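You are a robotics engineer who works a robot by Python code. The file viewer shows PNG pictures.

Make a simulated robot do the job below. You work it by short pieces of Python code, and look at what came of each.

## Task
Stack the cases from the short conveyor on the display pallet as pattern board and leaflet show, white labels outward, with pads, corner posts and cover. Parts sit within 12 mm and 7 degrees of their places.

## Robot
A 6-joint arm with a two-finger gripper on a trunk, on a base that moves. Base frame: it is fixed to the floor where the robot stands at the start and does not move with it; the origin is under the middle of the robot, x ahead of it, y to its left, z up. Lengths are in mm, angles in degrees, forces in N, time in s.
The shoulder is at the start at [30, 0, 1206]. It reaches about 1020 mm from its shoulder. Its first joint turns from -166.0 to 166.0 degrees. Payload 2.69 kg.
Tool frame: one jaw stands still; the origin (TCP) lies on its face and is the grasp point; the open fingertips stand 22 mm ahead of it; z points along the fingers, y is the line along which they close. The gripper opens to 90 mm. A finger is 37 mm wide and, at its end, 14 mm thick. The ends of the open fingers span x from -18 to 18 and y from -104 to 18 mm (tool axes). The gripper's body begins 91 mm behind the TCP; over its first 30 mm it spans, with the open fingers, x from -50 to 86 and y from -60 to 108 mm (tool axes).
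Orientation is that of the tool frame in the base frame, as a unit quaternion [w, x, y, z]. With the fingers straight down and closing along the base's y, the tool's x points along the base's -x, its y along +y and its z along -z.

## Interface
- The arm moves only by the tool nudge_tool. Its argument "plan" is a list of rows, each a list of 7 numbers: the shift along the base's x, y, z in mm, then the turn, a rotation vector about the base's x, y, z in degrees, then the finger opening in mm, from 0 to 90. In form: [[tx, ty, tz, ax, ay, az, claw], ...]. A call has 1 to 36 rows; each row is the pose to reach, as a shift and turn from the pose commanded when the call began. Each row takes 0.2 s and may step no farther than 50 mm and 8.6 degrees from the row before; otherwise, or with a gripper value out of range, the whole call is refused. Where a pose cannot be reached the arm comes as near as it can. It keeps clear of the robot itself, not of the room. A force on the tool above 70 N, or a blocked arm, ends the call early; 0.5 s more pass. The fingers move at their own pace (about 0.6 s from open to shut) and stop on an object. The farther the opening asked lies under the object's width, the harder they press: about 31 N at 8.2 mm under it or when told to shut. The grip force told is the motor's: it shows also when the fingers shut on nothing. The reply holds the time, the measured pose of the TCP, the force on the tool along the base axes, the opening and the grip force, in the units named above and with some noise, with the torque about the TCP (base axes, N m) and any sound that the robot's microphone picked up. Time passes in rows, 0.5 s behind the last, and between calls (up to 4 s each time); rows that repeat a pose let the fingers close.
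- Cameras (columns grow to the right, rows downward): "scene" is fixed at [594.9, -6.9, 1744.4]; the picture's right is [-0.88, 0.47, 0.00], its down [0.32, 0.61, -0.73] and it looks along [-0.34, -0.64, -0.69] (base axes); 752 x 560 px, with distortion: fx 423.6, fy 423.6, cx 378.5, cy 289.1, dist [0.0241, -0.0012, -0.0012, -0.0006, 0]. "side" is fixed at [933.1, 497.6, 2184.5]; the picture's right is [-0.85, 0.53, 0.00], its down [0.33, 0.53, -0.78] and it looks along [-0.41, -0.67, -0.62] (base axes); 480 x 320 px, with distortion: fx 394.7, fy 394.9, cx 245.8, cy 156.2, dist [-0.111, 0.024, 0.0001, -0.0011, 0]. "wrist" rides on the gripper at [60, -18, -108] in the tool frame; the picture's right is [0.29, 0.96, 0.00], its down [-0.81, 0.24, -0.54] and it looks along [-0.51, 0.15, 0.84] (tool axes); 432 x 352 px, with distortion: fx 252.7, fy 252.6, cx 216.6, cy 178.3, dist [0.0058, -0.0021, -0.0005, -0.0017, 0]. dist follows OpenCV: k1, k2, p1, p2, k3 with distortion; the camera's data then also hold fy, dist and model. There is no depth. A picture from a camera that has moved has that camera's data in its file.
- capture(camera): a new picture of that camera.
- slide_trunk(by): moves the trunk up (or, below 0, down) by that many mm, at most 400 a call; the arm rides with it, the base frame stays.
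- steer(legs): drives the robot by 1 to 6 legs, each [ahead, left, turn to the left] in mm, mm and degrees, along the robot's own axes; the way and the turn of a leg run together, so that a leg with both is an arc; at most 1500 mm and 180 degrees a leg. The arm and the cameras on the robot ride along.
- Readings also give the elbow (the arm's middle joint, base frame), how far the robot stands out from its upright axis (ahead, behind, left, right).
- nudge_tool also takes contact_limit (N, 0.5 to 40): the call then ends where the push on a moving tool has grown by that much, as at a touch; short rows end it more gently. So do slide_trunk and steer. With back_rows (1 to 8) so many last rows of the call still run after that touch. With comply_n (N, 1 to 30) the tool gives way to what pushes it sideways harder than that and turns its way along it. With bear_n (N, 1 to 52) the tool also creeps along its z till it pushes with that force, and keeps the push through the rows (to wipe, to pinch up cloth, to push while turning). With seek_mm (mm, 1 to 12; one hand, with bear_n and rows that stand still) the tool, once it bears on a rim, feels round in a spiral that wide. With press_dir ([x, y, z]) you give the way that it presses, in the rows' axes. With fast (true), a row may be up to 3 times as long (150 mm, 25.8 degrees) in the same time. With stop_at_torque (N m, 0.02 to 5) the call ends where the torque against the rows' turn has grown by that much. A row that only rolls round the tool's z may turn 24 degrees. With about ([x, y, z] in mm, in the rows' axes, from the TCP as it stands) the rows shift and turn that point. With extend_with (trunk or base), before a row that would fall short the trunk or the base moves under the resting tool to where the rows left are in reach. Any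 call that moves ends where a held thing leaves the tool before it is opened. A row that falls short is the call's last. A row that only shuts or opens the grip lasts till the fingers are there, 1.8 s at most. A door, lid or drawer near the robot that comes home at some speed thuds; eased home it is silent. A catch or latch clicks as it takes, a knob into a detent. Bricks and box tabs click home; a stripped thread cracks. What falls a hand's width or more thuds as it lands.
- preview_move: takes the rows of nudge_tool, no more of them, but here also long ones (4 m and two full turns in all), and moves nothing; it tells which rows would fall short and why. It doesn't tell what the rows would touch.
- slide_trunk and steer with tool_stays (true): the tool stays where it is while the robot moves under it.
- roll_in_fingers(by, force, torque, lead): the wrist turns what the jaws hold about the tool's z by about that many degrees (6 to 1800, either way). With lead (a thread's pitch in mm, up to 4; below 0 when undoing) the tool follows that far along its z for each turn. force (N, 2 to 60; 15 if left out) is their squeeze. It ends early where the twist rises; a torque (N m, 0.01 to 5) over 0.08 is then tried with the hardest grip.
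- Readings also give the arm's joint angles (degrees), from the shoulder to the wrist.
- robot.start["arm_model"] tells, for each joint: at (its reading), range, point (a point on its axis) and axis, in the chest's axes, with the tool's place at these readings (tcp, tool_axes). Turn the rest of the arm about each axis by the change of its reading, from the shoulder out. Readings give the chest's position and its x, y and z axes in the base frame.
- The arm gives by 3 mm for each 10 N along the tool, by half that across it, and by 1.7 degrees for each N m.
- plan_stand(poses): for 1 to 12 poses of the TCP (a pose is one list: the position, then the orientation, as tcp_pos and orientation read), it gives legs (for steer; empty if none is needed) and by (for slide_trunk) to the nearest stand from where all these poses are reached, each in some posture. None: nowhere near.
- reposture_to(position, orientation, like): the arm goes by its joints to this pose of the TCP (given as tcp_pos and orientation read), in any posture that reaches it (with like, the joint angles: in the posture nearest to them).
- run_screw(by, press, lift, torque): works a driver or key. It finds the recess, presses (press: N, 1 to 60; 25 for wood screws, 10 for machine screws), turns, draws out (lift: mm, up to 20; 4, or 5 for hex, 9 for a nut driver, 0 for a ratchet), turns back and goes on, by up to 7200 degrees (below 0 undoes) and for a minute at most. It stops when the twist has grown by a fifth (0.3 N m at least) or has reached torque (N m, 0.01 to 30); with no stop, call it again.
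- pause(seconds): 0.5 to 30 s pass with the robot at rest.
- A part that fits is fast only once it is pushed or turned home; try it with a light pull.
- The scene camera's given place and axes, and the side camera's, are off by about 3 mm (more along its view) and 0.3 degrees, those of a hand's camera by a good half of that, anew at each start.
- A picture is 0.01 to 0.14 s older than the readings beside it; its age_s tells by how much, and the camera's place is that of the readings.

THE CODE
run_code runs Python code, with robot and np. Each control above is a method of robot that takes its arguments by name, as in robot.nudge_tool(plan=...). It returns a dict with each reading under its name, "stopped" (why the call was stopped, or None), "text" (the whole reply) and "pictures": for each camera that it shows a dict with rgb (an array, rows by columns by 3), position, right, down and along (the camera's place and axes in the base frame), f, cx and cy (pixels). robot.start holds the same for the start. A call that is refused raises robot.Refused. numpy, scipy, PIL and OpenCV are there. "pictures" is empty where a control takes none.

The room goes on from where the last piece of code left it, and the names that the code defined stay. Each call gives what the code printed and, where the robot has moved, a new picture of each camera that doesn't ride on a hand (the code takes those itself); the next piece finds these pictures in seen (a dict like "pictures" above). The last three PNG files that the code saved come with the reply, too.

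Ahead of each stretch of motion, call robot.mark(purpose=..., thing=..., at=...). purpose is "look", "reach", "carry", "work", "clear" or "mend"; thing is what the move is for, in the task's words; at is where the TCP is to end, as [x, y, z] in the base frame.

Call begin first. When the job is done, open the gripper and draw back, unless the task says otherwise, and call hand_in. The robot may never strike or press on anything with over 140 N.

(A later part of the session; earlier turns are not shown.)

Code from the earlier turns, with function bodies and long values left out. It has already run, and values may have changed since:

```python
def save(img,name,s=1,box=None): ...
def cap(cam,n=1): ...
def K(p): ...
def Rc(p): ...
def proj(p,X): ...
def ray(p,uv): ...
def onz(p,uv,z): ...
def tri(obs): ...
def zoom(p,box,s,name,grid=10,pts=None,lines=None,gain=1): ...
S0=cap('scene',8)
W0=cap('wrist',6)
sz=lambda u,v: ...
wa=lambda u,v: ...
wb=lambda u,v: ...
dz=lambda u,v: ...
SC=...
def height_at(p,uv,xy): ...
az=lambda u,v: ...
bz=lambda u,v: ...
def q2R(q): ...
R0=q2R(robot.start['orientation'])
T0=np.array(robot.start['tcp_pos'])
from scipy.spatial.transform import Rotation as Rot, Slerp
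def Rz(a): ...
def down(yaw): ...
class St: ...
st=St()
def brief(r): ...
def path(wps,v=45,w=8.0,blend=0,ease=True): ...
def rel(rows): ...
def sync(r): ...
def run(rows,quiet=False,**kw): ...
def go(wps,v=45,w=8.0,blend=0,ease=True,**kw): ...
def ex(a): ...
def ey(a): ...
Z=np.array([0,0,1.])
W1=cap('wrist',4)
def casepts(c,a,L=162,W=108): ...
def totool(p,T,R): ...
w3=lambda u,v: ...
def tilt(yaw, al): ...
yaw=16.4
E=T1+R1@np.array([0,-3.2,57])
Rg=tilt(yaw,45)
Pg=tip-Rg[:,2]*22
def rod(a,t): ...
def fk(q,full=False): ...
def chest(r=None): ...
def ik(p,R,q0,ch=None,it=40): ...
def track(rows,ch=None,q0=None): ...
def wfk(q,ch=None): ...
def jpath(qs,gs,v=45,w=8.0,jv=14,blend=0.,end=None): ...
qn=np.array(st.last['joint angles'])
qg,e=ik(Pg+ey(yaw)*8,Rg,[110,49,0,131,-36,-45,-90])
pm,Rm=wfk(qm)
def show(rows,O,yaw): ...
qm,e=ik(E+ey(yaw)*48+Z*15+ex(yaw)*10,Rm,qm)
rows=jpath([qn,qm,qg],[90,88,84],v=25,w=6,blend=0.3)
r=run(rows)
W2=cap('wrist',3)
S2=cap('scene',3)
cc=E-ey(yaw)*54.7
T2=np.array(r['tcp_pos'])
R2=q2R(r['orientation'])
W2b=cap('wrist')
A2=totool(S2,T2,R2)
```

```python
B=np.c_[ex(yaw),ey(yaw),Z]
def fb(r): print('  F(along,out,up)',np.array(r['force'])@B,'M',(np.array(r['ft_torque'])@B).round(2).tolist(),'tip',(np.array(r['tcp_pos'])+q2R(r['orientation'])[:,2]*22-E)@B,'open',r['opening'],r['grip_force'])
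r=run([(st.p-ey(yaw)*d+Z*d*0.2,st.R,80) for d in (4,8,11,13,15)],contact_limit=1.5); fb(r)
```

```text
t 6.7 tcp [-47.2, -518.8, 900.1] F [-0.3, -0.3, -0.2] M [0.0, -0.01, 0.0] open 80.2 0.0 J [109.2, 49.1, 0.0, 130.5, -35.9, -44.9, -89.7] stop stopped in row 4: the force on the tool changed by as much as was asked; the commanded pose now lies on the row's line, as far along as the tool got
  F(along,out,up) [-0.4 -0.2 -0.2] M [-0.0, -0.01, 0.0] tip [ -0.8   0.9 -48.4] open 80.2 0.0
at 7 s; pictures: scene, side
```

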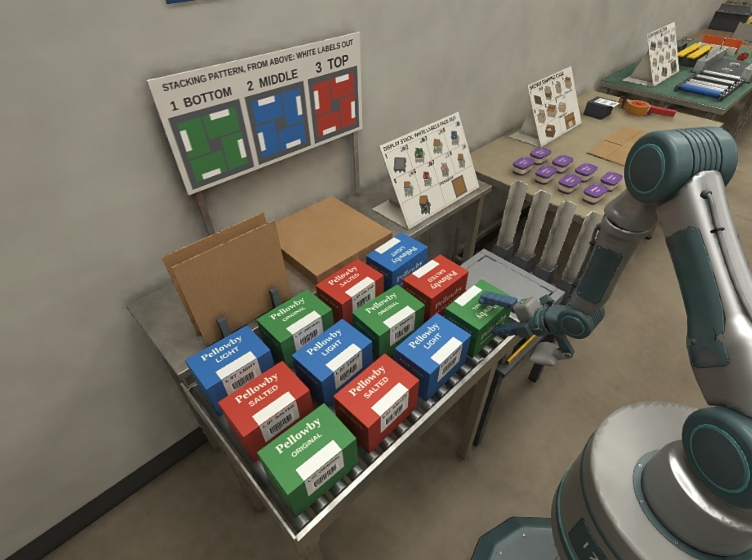

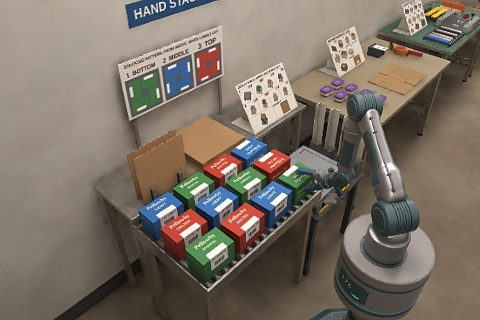

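```python
robot.mark(purpose='work',thing='green case',at=list(map(float,st.p)))
r=run([(st.p,st.R,g) for g in (70,62,54,46,46,46)]); fb(r)
W3=cap('wrist',2); zoom(W3,(0,0,432,352),2.2,'a.png',40,gain=1.4)
print(r['text'])
```

```text
t 8.3 tcp [-46.0, -519.3, 904.5] F [2.2, -1.8, 13.2] M [-0.28, -0.13, -0.03] open 57.1 28.0 J [109.4, 48.6, 0.0, 130.6, -36.3, -45.2, -89.4] stop None
  F(along,out,up) [ 1.6 -2.3 13.2] M [-0.31, -0.05, -0.03] tip [  0.2  -0.1 -43.9] open 57.1 28.0
time: 8.3
tcp_pos: [-46.0, -519.3, 904.5]
orientation: [0.056, -0.132, 0.912, -0.384]
force: [2.2, -1.8, 13.2]
mean force: [0.97, -0.71, 6.52]
ft_torque: [-0.28, -0.13, -0.03]
opening: 57.1
grip_force: 28.0
joint angles: [109.4, 48.6, 0.0, 130.6, -36.3, -45.2, -89.4]
elbow: [-78.9, -311.1, 1444.5]
joints allow a turn about the tool's z of: [260.0, -80.0]
trunk travel left (down, up): [-275.0, 265.0]
robot x, y, heading: [0.4, -2.5, 0.2]
stands out: [270.0, 270.0, 270.0, 583.0]
chest position: [-0.3, -2.3, 1206.7]
chest axes: [[1.0, 0.0001, 0.0001], [-0.0001, 1.0, 0.0017], [-0.0001, -0.0017, 1.0]]
at 8 s; pictures: scene, side, a.png
```

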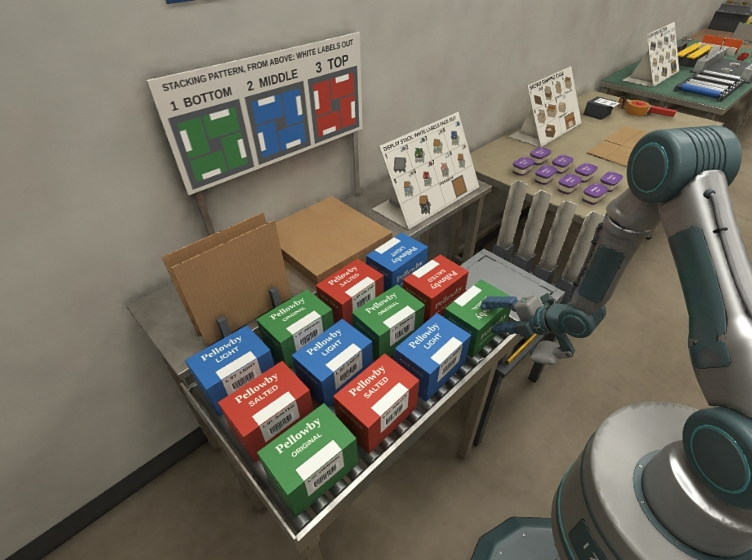

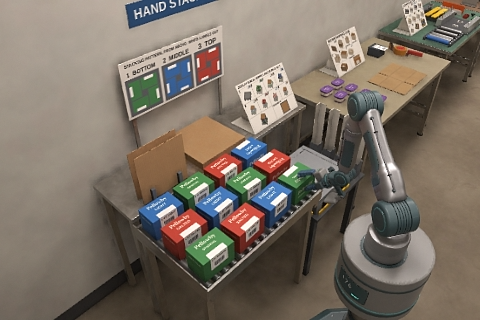

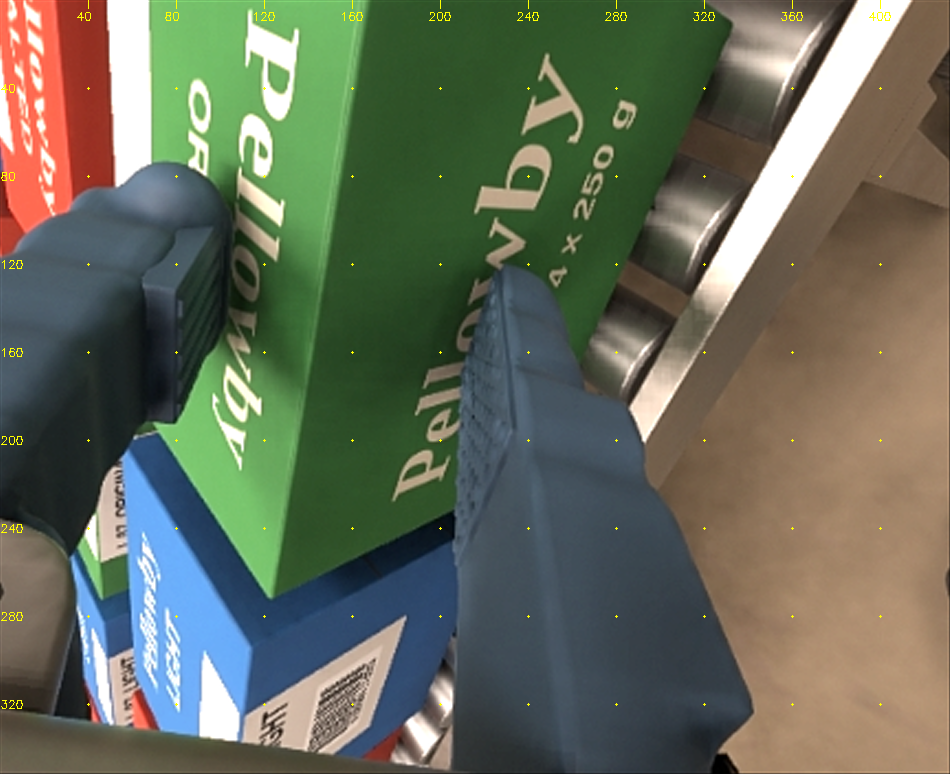

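```python
robot.mark(purpose='carry',thing='green case',at=list(map(float,st.p+Z*12)))
for i in range(3):
    r=run([(st.p+Z*2,st.R,35),(st.p+Z*4,st.R,35)],quiet=True); fb(r)
    if r['stopped']: print(r['stopped']); break
W3=cap('wrist',2); zoom(W3,(0,0,432,352),2.2,'a.png',40,gain=1.4)
```

```text
F(along,out,up) [ 2.5 -2.7 14.6] M [-0.28, -0.07, 0.01] tip [  1.2   0.5 -41.3] open 52.2 30.8
  F(along,out,up) [-0.7 -3.1 14.5] M [-0.3, -0.02, -0.02] tip [ -0.7  -0.4 -37.1] open 46.8 30.8
  F(along,out,up) [ 2.1 -3.5 13.4] M [-0.33, -0.07, -0.01] tip [ -0.9  -0.9 -34.4] open 43.8 27.5
at 11 s; pictures: scene, side, a.png
```

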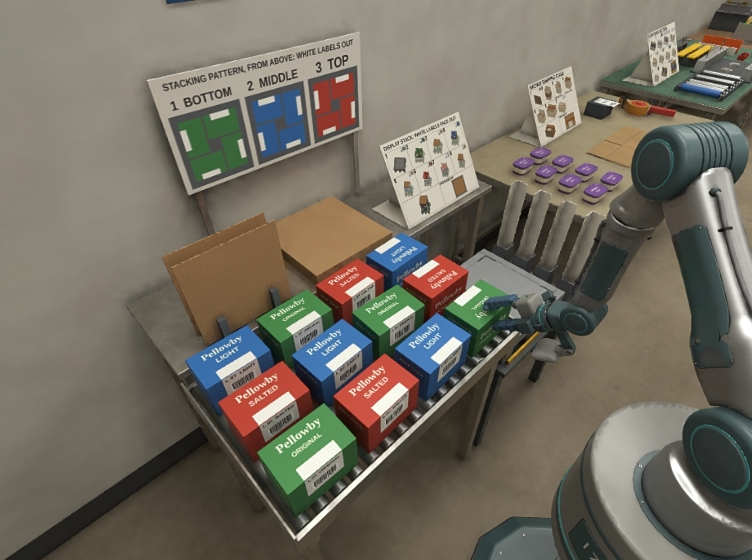

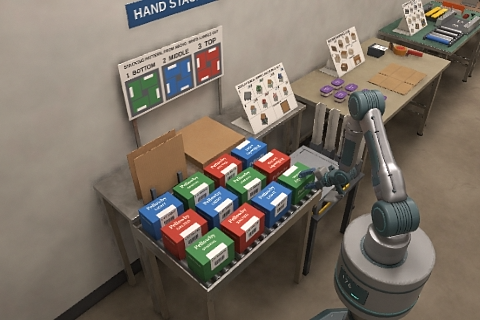

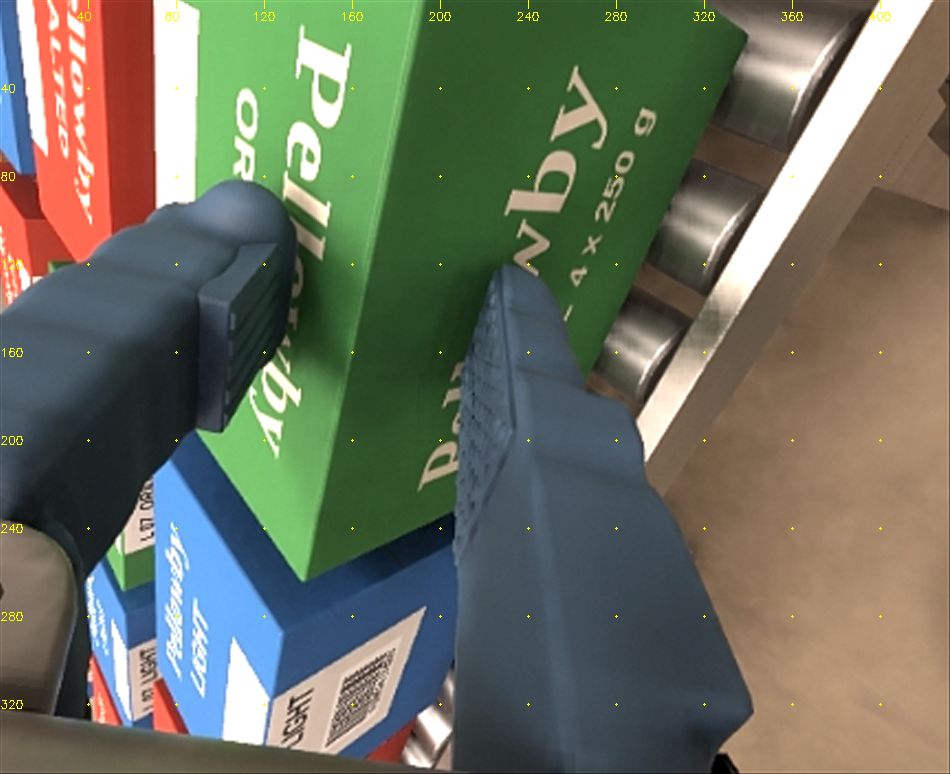

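```python
robot.mark(purpose='mend',thing='green case',at=list(map(float,st.p-Z*36+ey(yaw)*6)))
r=run([(st.p+ey(yaw)*3,st.R,70),(st.p+ey(yaw)*6-Z*4,st.R,90),(st.p+ey(yaw)*6-Z*14,st.R,90),(st.p+ey(yaw)*6-Z*26,st.R,90)]); fb(r)
r=run([(st.p-Z*d,st.R,90) for d in (4,8,12,16,20,24)],contact_limit=14); fb(r)
W3=cap('wrist',2); zoom(W3,(0,0,432,352),2.2,'a.png',40,gain=1.4)
```

```text
t 12.3 tcp [-49.8, -512.0, 882.1] F [0.2, 0.2, -0.3] M [0.01, 0.02, 0.02] open 89.4 0.1 J [109.9, 51.7, 0.0, 130.3, -35.2, -47.0, -91.9] stop None
  F(along,out,up) [ 0.2  0.1 -0.3] M [0.02, 0.02, 0.02] tip [ -1.4   8.1 -66.4] open 89.4 0.1
t 14.0 tcp [-49.4, -514.8, 873.1] F [0.6, -0.1, 3.1] M [-0.22, 0.03, 0.06] open 89.8 0.3 J [110.1, 53.5, 0.0, 129.5, -35.1, -48.5, -92.5] stop stopped in row 6: the force on the tool changed by as much as was asked; the commanded pose now lies on the row's line, as far along as the tool got
  F(along,out,up) [ 0.5 -0.3  3.1] M [-0.2, 0.09, 0.06] tip [ -1.7   5.1 -75.2] open 89.8 0.3
at 14 s; pictures: scene, side, a.png
```

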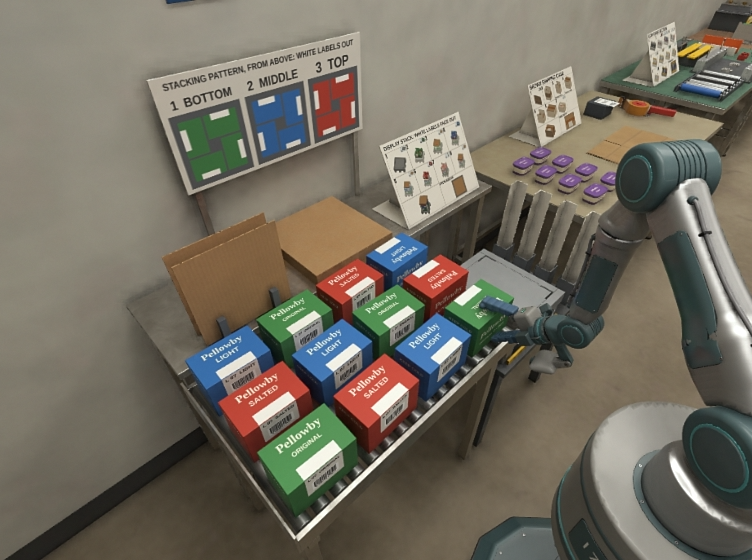

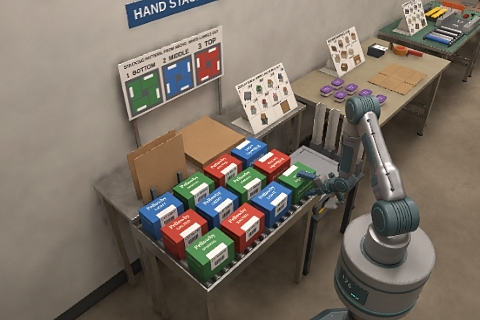

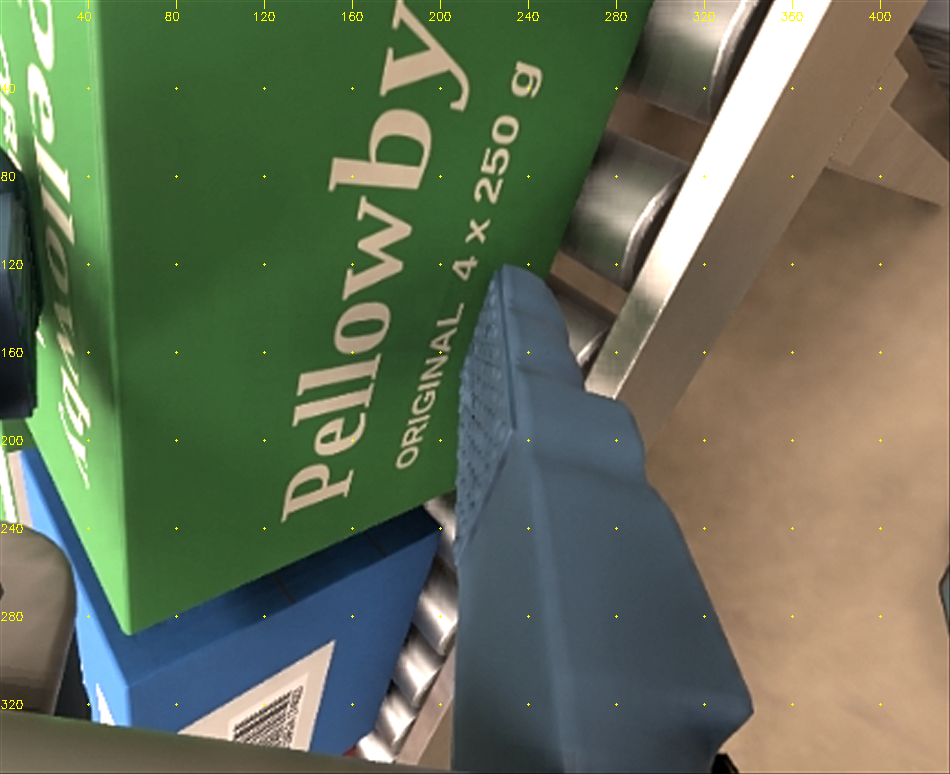

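```python
r=run([(st.p-Z*d,st.R,90) for d in (3,6,6,6)]); fb(r)
W4=cap('wrist',2); print(r['text'])
r=run([(st.p+Z*d,st.R,90) for d in (5,10)]); fb(r)
zoom(W4,(0,0,432,352),2.2,'a.png',40,gain=1.4)
```

```text
t 14.8 tcp [-48.6, -513.2, 871.1] F [3.2, -3.9, 14.4] M [-0.6, -0.07, 0.06] open 89.8 1.4 J [110.1, 54.1, 0.0, 129.5, -34.3, -49.5, -93.2] stop None
  F(along,out,up) [ 2.  -4.6 14.4] M [-0.6, 0.1, 0.06] tip [ -0.7   6.3 -77. ] open 89.8 1.4
time: 14.8
tcp_pos: [-48.6, -513.2, 871.1]
orientation: [0.054, -0.132, 0.909, -0.391]
force: [3.2, -3.9, 14.4]
mean force: [3.02, -3.62, 14.18]
ft_torque: [-0.6, -0.07, 0.06]
opening: 89.8
grip_force: 1.4
joint angles: [110.1, 54.1, 0.0, 129.5, -34.3, -49.5, -93.2]
elbow: [-90.1, -328.6, 1411.8]
joints allow a turn about the tool's z of: [260.0, -80.0]
trunk travel left (down, up): [-275.0, 265.0]
robot x, y, heading: [0.4, -2.5, 0.2]
stands out: [270.0, 270.0, 270.0, 589.0]
chest position: [-1.3, -2.8, 1205.6]
chest axes: [[1.0, 0.0001, 0.0], [-0.0001, 1.0, 0.0021], [0.0, -0.0021, 1.0]]
t 15.6 tcp [-48.2, -510.4, 876.3] F [-0.8, -0.3, 0.2] M [-0.06, -0.02, 0.03] open 89.5 0.1 J [109.8, 52.7, 0.0, 130.2, -34.5, -47.7, -92.4] stop None
  F(along,out,up) [-0.9 -0.1  0.2] M [-0.06, -0.0, 0.03] tip [  0.5   9.2 -72.2] open 89.5 0.1
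at 16 s; pictures: scene, side, a.png
```

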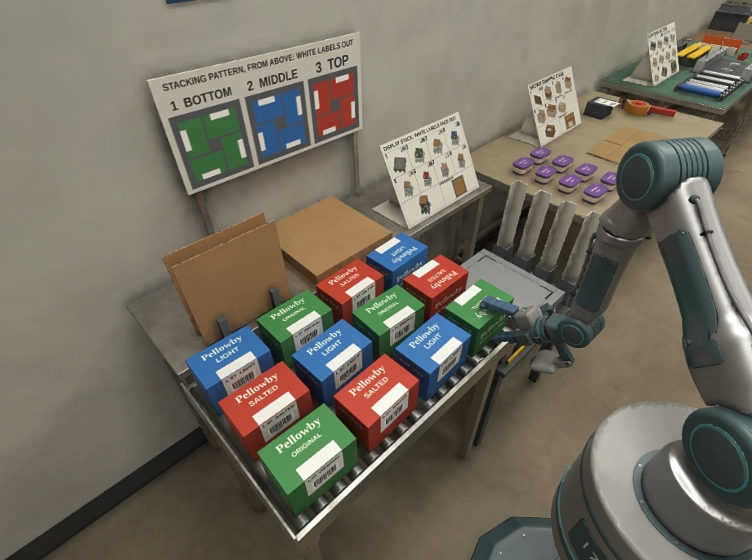

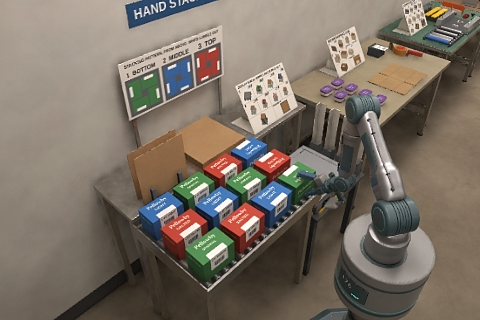

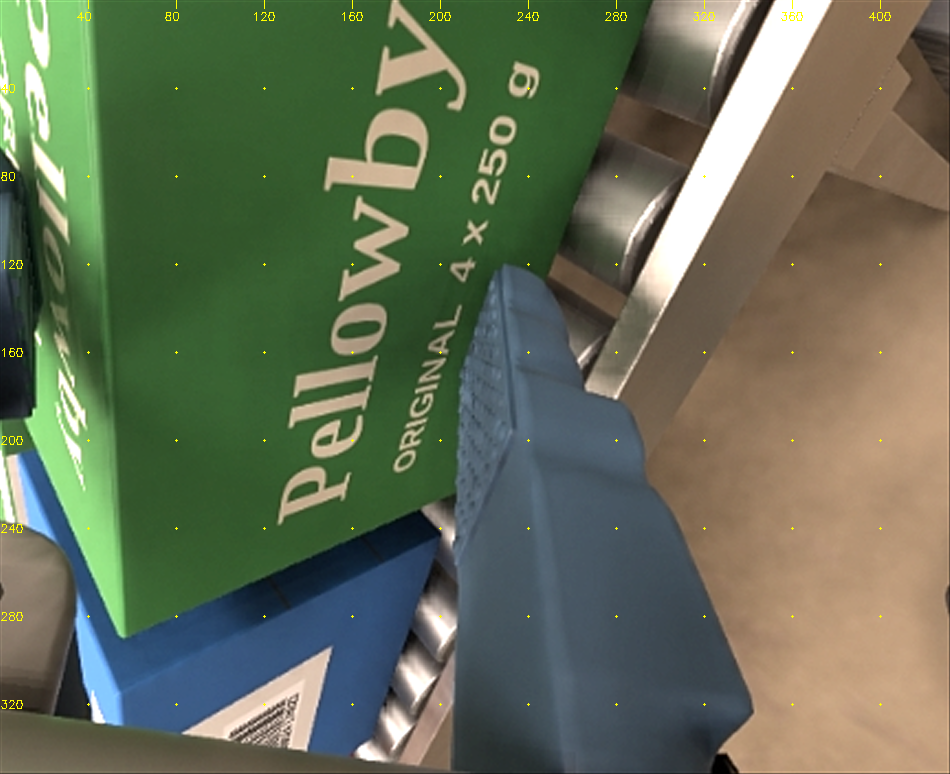

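```python
YAW=16.0; BU=np.c_[ex(YAW),ey(YAW),Z]
def U(p): return np.array(p,float)@BU
def Wd(u,v,z): return BU@np.array([u,v,z],float)
S5=cap('scene',8)
for k,v in SC.items(): print(k,U(onz(S0,[sz(*q) for q in v],934.5).mean(0)))
# rail top edges in wrist pictures W1 (from above) and W2 (oblique)
def line_tri(p1,a1,b1,p2,a2,b2):
    n1=np.cross(*ray(p1,[a1,b1]));n2=np.cross(*ray(p2,[a2,b2])); d=np.cross(n1,n2); d/=np.linalg.norm(d)
    X=np.linalg.solve(np.array([n1,n2,ex(YAW)]),[n1@p1['position'],n2@p2['position'],-188]); return U(X),U(d).round(3).tolist()
zoom(W1,(140,0,300,330),3.4,'a.png',20)
zoom(W2,(240,0,432,200),5.5,'b.png',20)
zoom(S5,(440,160,620,400),5,'c.png',20,gain=1.3)
```

```text
00 [-185.8 -557.2  934.5]
01 [   7.2 -557.3  934.5]
02 [ 199.6 -557.6  934.5]
03 [ 391.  -559.5  934.5]
10 [-186.  -713.1  934.5]
11 [   6.8 -713.6  934.5]
12 [ 198.4 -716.1  934.5]
13 [ 390.6 -715.1  934.5]
20 [-184.6 -868.8  934.5]
21 [   4.9 -870.   934.5]
22 [ 198.  -870.5  934.5]
23 [ 389.4 -870.5  934.5]
at 16 s; pictures: a.png, b.png, c.png
```

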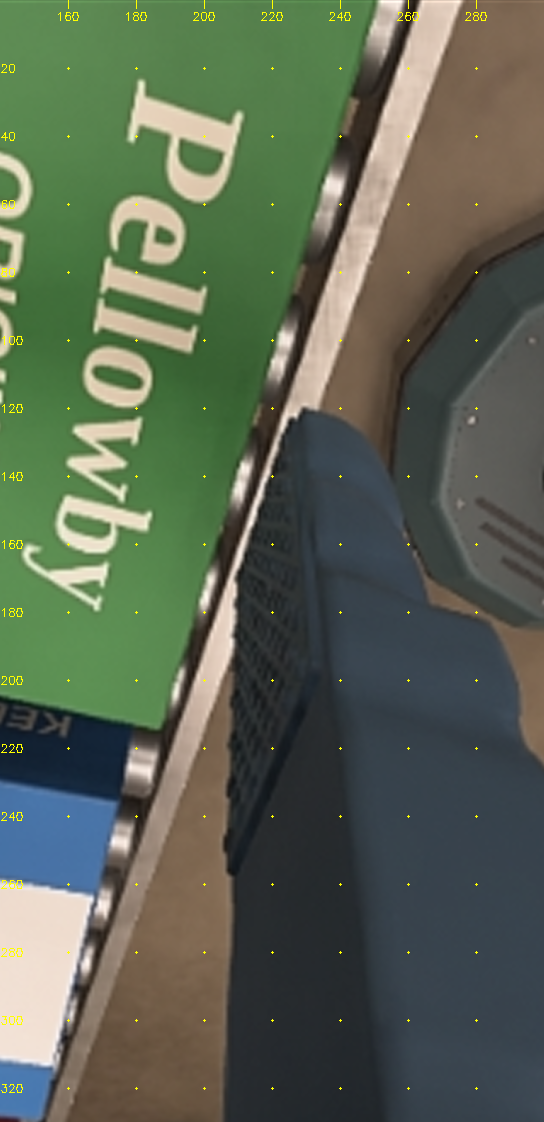

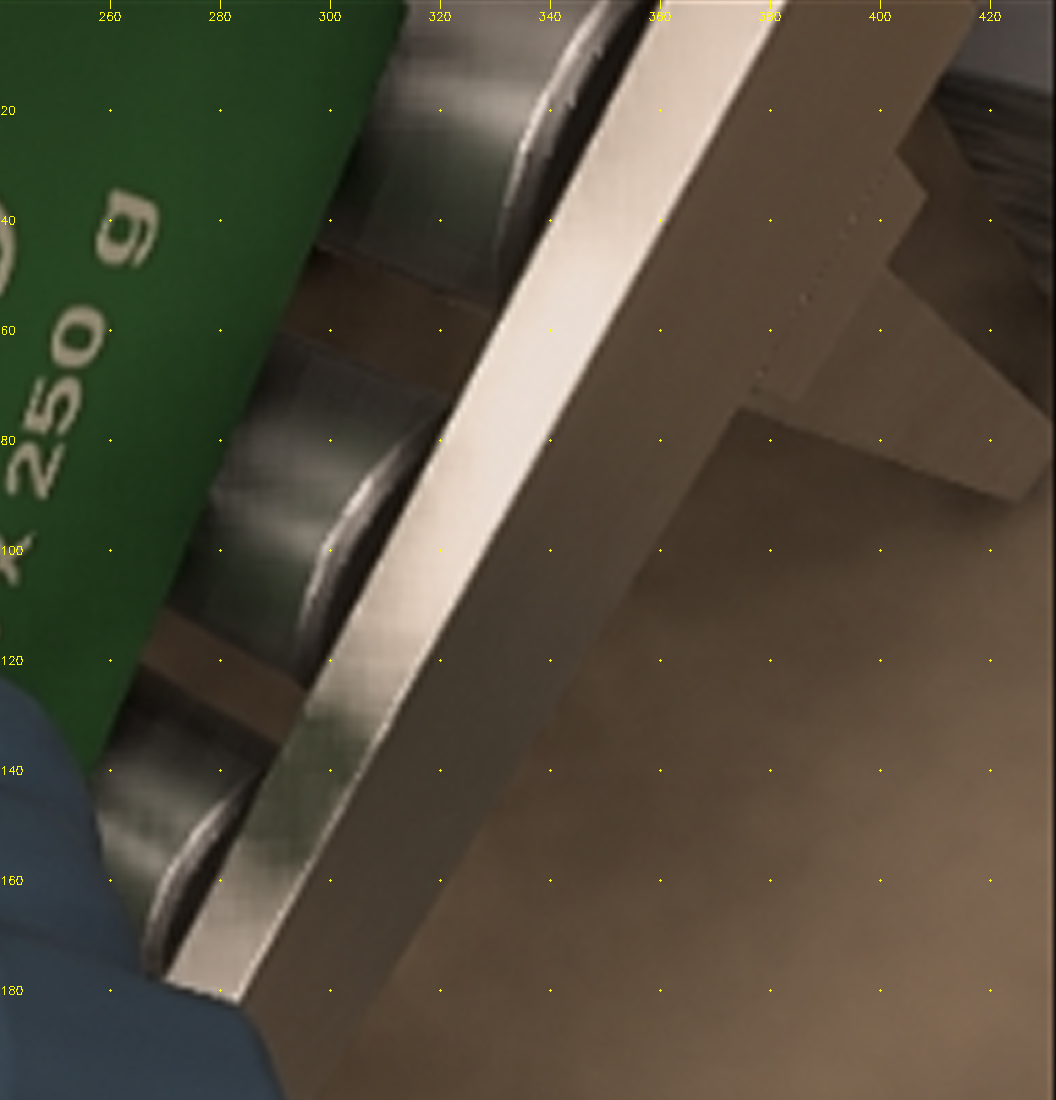

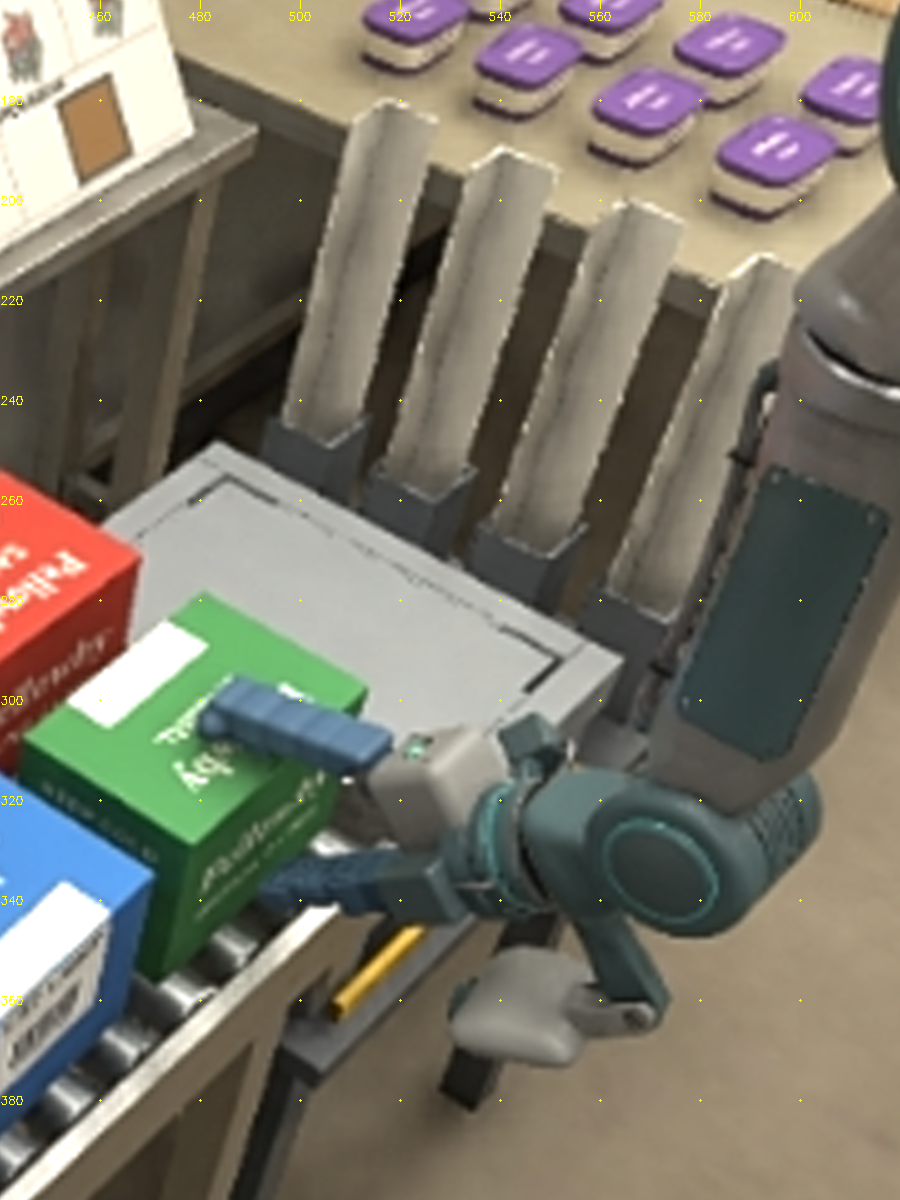

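```python
a_=lambda u,v:(140+u/3.4,v/3.4); b_=lambda u,v:(240+u/5.5,v/5.5)
print('rail inner',line_tri(W1,a_(421,0),a_(190,690),W2,b_(644,0),b_(166,980)))
print('rail outer',line_tri(W1,a_(462,0),a_(70,1110),W2,b_(787,0),b_(239,1000)))
print('case bottom', [U(W2['position']+d*((-502-U(W2['position'])[1])/U(d)[1])) for d in ray(W2,[b_(408,0),b_(90,775)])])
print('frame bottom', [U(W2['position']+d*((-468-U(W2['position'])[1])/U(d)[1])) for d in ray(W2,[b_(975,0),b_(400,950)])])
print('leg foot',U(onz(S5,az(475,1110),0)))
for z in (640,660,680,700,720):
    print(z,'pal',U(onz(S5,[az(215,441),az(623,660)],z))[:,:2].ravel(),'slot',U(onz(S5,[az(228,477),az(565,660)],z))[:,:2].ravel(),'plate',U(onz(S5,[az(703,693),az(316,1072)],z-60))[:,:2].ravel())
for z in (800,820,840,860):
    print(z,'table corner',U(onz(S5,[az(257,128),az(0,280),(126,301)],z))[:,:2].ravel(),'cover',U(onz(S5,[bz(818,49),bz(1088,213),bz(750,408)],z+35))[:,:2].ravel())
print('conv corner',U(onz(S5,[az(412,820),sz(405,1020)],830)))
```

```text
rail inner (array([-188. , -481. ,  816.4]), [-0.999, 0.004, 0.034])
rail outer (array([-188. , -470. ,  815.4]), [-1.0, 0.005, -0.004])
case bottom [array([-269.4, -502. ,  824.5]), array([-177.5, -502. ,  822.2])]
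frame bottom [array([-291.5, -468. ,  761.1]), array([-156.6, -468. ,  762.7])]
leg foot [[-803.3 -495.6    0. ]]
640 pal [-735.3 -882.9 -733.9 -511.6] slot [-703.2 -846.8 -702.9 -541.8] plate [-814.7 -468.7 -297.9 -475.6]
660 pal [-711.6 -870.  -710.3 -505.5] slot [-680.1 -834.5 -679.9 -535. ] plate [-790.9 -463.6 -283.  -470.3]
680 pal [-688.  -857.1 -686.7 -499.3] slot [-657.1 -822.3 -656.8 -528.3] plate [-767.1 -458.5 -268.1 -465.1]
700 pal [-664.4 -844.2 -663.1 -493.1] slot [-634.  -810.1 -633.8 -521.6] plate [-743.3 -453.4 -253.2 -459.9]
720 pal [-640.7 -831.3 -639.5 -486.9] slot [-611.  -797.8 -610.7 -514.9] plate [-719.6 -448.2 -238.3 -454.6]
800 table corner [ -936.1 -1016.7  -594.6 -1021.2   478.5 -1397.7] cover [ -347.7 -1389.5  -344.2 -1043.8    -0.6 -1046. ]
820 table corner [ -904.2  -998.8  -569.9 -1003.2   480.4 -1371.7] cover [ -327.5 -1362.7  -324.1 -1024.6    11.9 -1026.8]
840 table corner [ -872.3  -980.9  -545.3  -985.2   482.3 -1345.7] cover [ -307.3 -1335.9  -304.  -1005.4    24.5 -1007.5]
860 table corner [ -840.4  -963.   -520.6  -967.2   484.3 -1319.7] cover [ -287.1 -1309.   -283.9  -986.2    37.   -988.3]
conv corner [[-299.6 -470.9  830. ]
 [ 497.1 -472.1  830. ]]
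at 16 s; pictures: none, as the robot has not moved
```

```python
def boxpts(x,y,z,step=12):
    g=[np.linspace(a,b,max(2,int(np.ceil((b-a)/step))+1)) for a,b in(x,y,z)]
    P=np.array(np.meshgrid(*g,indexing='ij')).reshape(3,-1).T
    m=np.zeros(len(P),bool)
    for k,(a,b) in enumerate((x,y,z)): m|=np.isclose(P[:,k],a)|np.isclose(P[:,k],b)
    return P[m]
FP=np.vstack([boxpts((-18,18),(0,16),(0,22),9),boxpts((-18,18),(0,24),(-40,0)),boxpts((-18,18),(0,32),(-91,-40))])
MP0=np.vstack([boxpts((-18,18),(-15,0),(-10,22),9),boxpts((-18,18),(-26,-4),(-91,-10))])
BODY=np.vstack([boxpts((-50,35),(-60,40),(-135,-85),15),boxpts((35,86),(-45,10),(-140,-92),15),boxpts((-52,52),(-52,52),(-290,-135),25)])
BLOB=np.vstack([boxpts((-35,35),(50,110),(-125,-57),15),boxpts((-20,20),(50,100),(-170,-125),15)])
PIV=np.array([0,-13,-150.])
def hand(g,parts=False):
    th=np.radians(31.5)*g/90; M=(MP0-PIV)@rod(np.array([1.,0,0]),th).T+PIV
    return dict(F=FP,M=M,body=BODY,blob=BLOB) if parts else np.vstack([FP,M,BODY,BLOB])
OBS={}  # name: (centre uvz, half sizes, yaw rel. to conveyor)
def setbox(n,u,v,z): OBS[n]=(np.array([np.mean(u),np.mean(v),np.mean(z)]),np.array([np.ptp(u),np.ptp(v),np.ptp(z)])/2,0)
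def setcase(n,u,v,zb,a=0): OBS[n]=(np.array([u,v,zb+56.5]),np.array([81.5,54.5,56.5]),a)
for k,v in SC.items():
    P=onz(S0,[sz(*q) for q in v],934.5); c=U(P.mean(0)); setcase(k,c[0],c[1],822,np.degrees(np.arctan2(*(P[2]+P[3]-P[0]-P[1])[1::-1]))-YAW)
setbox('conv',(-302,500),(-965,-469),(760,822)); setbox('endstop',(-302,-290),(-965,-469),(760,838))
setbox('table',(-905,482),(-1400,-1000),(780,822)); setbox('plate',(-815,-298),(-920,-466),(560,610)); setbox('pallet',(-735,-365),(-883,-505),(600,680))
setbox('posts',(-815,-735),(-900,-490),(600,1000))
def sdist(P,ob):
    c,h,a=ob; Q=np.abs((P-c)@Rz(a))-h
    return np.linalg.norm(np.maximum(Q,0),axis=1)+np.minimum(Q.max(1),0)
def clear(rows,skip=(),lim=15,fine=2):
    res={}; prev=(st.p,st.R,st.g)
    for i,(p,R,g) in enumerate(rows):
        for f in np.arange(1,fine+1)/fine:
            pp=prev[0]+(p-prev[0])*f; RR=Rot.from_rotvec(Rot.from_matrix(R@prev[1].T).as_rotvec()*f).as_matrix()@prev[1]
            for pn,H in hand(prev[2]+(g-prev[2])*f,True).items():
                P=U(pp+H@RR.T)
                for n,ob in OBS.items():
                    if n in skip: continue
                    d=sdist(P,ob).min()
                    if d<lim and d<res.get((n,pn),(1e9,))[0]: res[(n,pn)]=(round(float(d),1),i)
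        prev=(p,R,g)
    return res
print(hand(90,True)['M'][:,1].min(),hand(90,True)['M'][:,2].max())
qn=np.array(st.last['joint angles'])
Rv=down(YAW+180)
Pv=Wd(-187,-502+34,935+57+30)
qv,e=ik(Pv,Rv,[98,35,0,105,0,40,66]); print(qv,e)
qm=(qn+qv)/2; qm[4]=-15; qm[5]=-12; qm[6]=-60; pm,Rm=wfk(qm); qm,e=ik(Wd(-190,-440,985),Rm,qm); print(qm,e)
rows=jpath([qn,qm,qv],[90,60,0],v=40,w=8,jv=20,blend=0.4)
print(len(rows),clear(rows)); print(robot.preview_move(plan=rel(rows))['text'])
```

```text
-104.57503345985138 3.4465896102111913
[ 99.   31.7   0.  110.4  -0.1  37.9  65.1] 3.683013008016733e-06
[101.5  28.8   0.  135.7  -7.1 -13.9 -65.3] 4.620230992239573e-06
25 {('00', 'F'): (5.8, 0), ('00', 'M'): (6.8, 0)}
would fall short: row 12, 13, 14, 15, 16, 17, 18, 19, 20, 21, 22, 23, 24, 25 (row 12: the arm can't take that pose from this posture; short by 2.0 mm and 7.0 degrees; another posture of the arm reaches the last pose; with extend_with the robot looks for a place from which the rows are in reach)
at 16 s; pictures: scene, side
```

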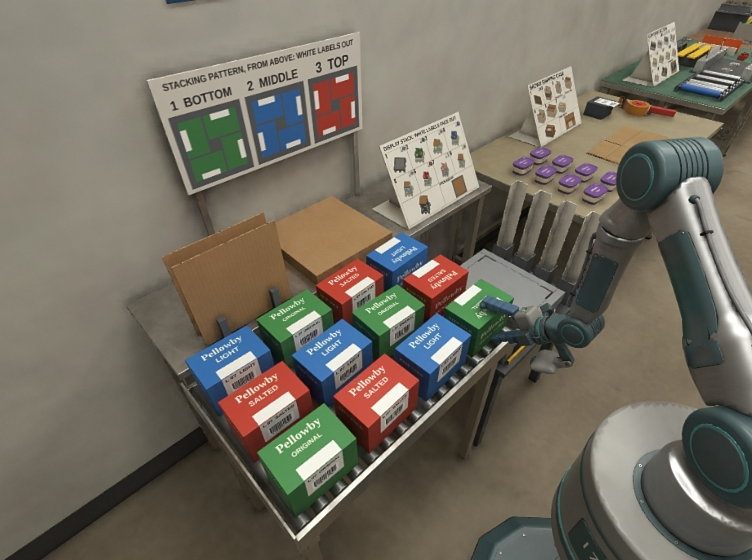

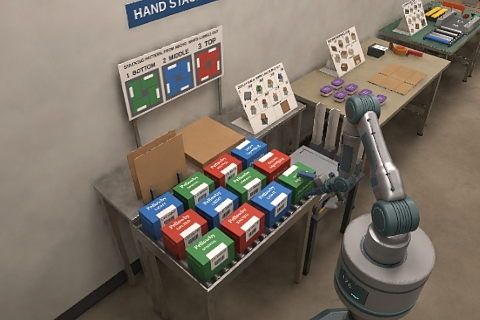

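```python
def quat(R):
    q=Rot.from_matrix(R).as_quat(); return [float(q[3]),float(q[0]),float(q[1]),float(q[2])]
def ok(rows): return robot.preview_move(plan=rel(rows[:36]))['text']
found=None
for j4,j5,j6 in [(-5,-12,-90),(0,-15,-90),(0,-10,-80),(-10,-8,-90),(0,-20,-70),(5,-12,-100),(0,-5,-90)]:
    qm=(qn+qv)/2; qm[4:]=j4,j5,j6; pm,Rm=wfk(qm); qm,e=ik(Wd(-190,-445,985),Rm,qm)
    rows=jpath([qn,qm,qv],[90,60,0],v=45,w=8.3,jv=20,blend=0.3)
    t=ok(rows); print(qm,len(rows),t[:60],clear(rows))
    if t.startswith('every'): found=rows; break
if found:
    robot.mark(purpose='reach',thing='green case',at=list(map(float,Pv)))
    r=run(found); print(U(r['tcp_pos']))
    W6=cap('wrist',4); S6=cap('scene',4); T6=np.array(r['tcp_pos']); R6=q2R(r['orientation'])
    zoom(W6,(0,0,432,352),2.8,'a.png',40,gain=1.3); zoom(S6,(440,180,580,340),7,'b.png',20,gain=1.4)
```

```text
[ 99.9  29.1   0.  135.1   5.  -13.8 -95.8] 25 would fall short: row 10, 11, 12, 13, 25 (row 10: the arm ca {('00', 'F'): (5.5, 0), ('00', 'M'): (7.0, 0)}
[ 99.   29.5   0.  136.8   8.9 -18.9 -93.9] 25 would fall short: row 12, 13, 14, 15, 16, 25 (row 12: the ar {('00', 'F'): (5.1, 0), ('00', 'M'): (7.3, 0)}
[ 99.3  29.    0.  133.9  12.9 -10.6 -88.2] 25 would fall short: row 11, 25 (row 11: the arm can't take tha {('00', 'F'): (5.3, 0), ('00', 'M'): (6.5, 0)}
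[100.2  28.9   0.  132.7   3.2  -7.  -99.3] 25 would fall short: row 25 (row 25: joint 4 at its end (1 is a {('00', 'F'): (5.8, 0), ('00', 'M'): (6.4, 0)}
[ 98.8  30.6   0.  139.5   7.4 -27.6 -72.1] 24 would fall short: row 14, 15, 16, 17, 18, 19, 20, 21, 24 (ro {('00', 'F'): (3.7, 1), ('00', 'M'): (7.5, 0)}
[  98.5   29.1    0.   135.    16.4  -14.  -106. ] 25 would fall short: row 11, 17, 18, 19, 20, 21, 22, 23, 24, 25 {('00', 'F'): (5.2, 0), ('00', 'M'): (6.8, 0)}
[  99.5   28.9    0.   130.8   40.4   -2.9 -125.9] 26 would fall short: row 26 (row 26: joint 4 at its end (1 is a {('00', 'F'): (5.6, 0), ('00', 'M'): (5.5, 0)}
at 16 s; pictures: scene, side
```

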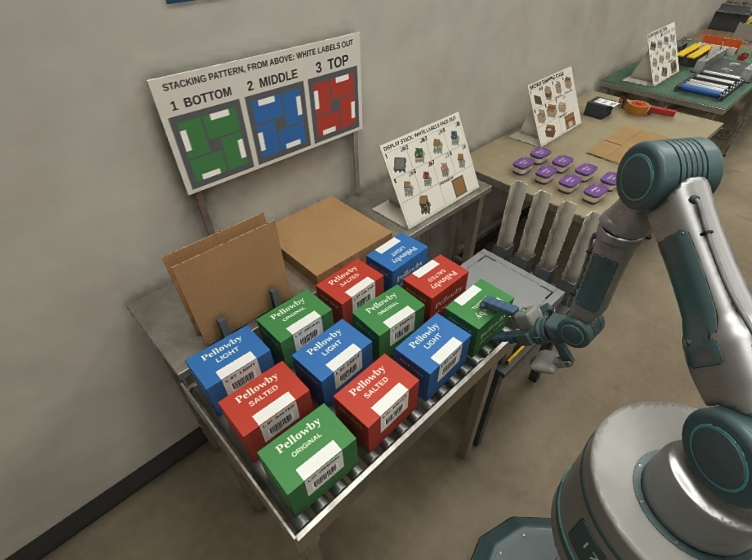

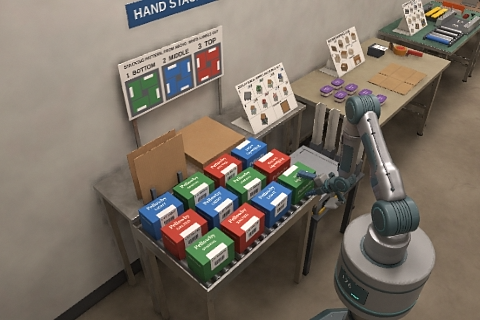

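```python
def repose(p,R,like,quiet=False):
    r=robot.reposture_to(position=list(map(float,p)),orientation=quat(R),like=list(map(float,like)))
    st.last=r; st.p=np.array(p,float); st.R=R.copy()
    if r['stopped']: sync(r)
    if not quiet: brief(r)
    return r
pl=Wd(-188,-465,1010)
rows=path([(st.p+ey(YAW)*12+Z*25,st.R,90),(pl,tilt(YAW,38),60)],blend=0.5)
print(clear(rows)); ql=track(rows)[-1,:7]
sv=(st.p,st.R,st.g); st.p,st.R,st.g=rows[-1]
jr=jpath([ql,qv],[60,60]); print(clear(jr,lim=40)); st.p,st.R,st.g=sv
robot.mark(purpose='reach',thing='green case',at=list(map(float,Pv)))
rows=path([(st.p+ey(YAW)*12+Z*25,st.R,90),(pl,tilt(YAW,38),0)],blend=0.5)
rows=[(p,R,90 if i<len(rows)-2 else 0) for i,(p,R,g) in enumerate(rows)]
print(clear(rows))
r=run(rows)
r=repose(Pv,Rv,qv); print(U(r['tcp_pos']))
W6=cap('wrist',4); S6=cap('scene',4); T6=np.array(r['tcp_pos']); R6=q2R(r['orientation'])
zoom(W6,(0,0,432,352),2.8,'a.png',40,gain=1.3); zoom(S6,(440,180,580,340),7,'b.png',20,gain=1.4)
```

```text
{('00', 'F'): (8.1, 0), ('00', 'M'): (11.2, 0)}
{}
{('00', 'F'): (8.1, 0), ('00', 'M'): (11.2, 0)}
t 17.2 tcp [-52.3, -497.3, 1008.2] F [-0.5, -0.8, 0.6] M [-0.03, -0.02, 0.01] open 0.2 23.3 J [108.7, 28.2, 0.0, 134.6, -54.1, -24.6, -67.2] stop None
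t 20.4 tcp [-49.6, -500.1, 1021.4] F [0.7, 0.0, -0.2] M [0.01, 0.0, 0.0] open 0.2 23.4 J [99.1, 31.1, 0.0, 111.0, -0.2, 37.7, 65.0] stop None
[-185.5 -467.1 1021.4]
at 20 s; pictures: scene, side, a.png, b.png
```

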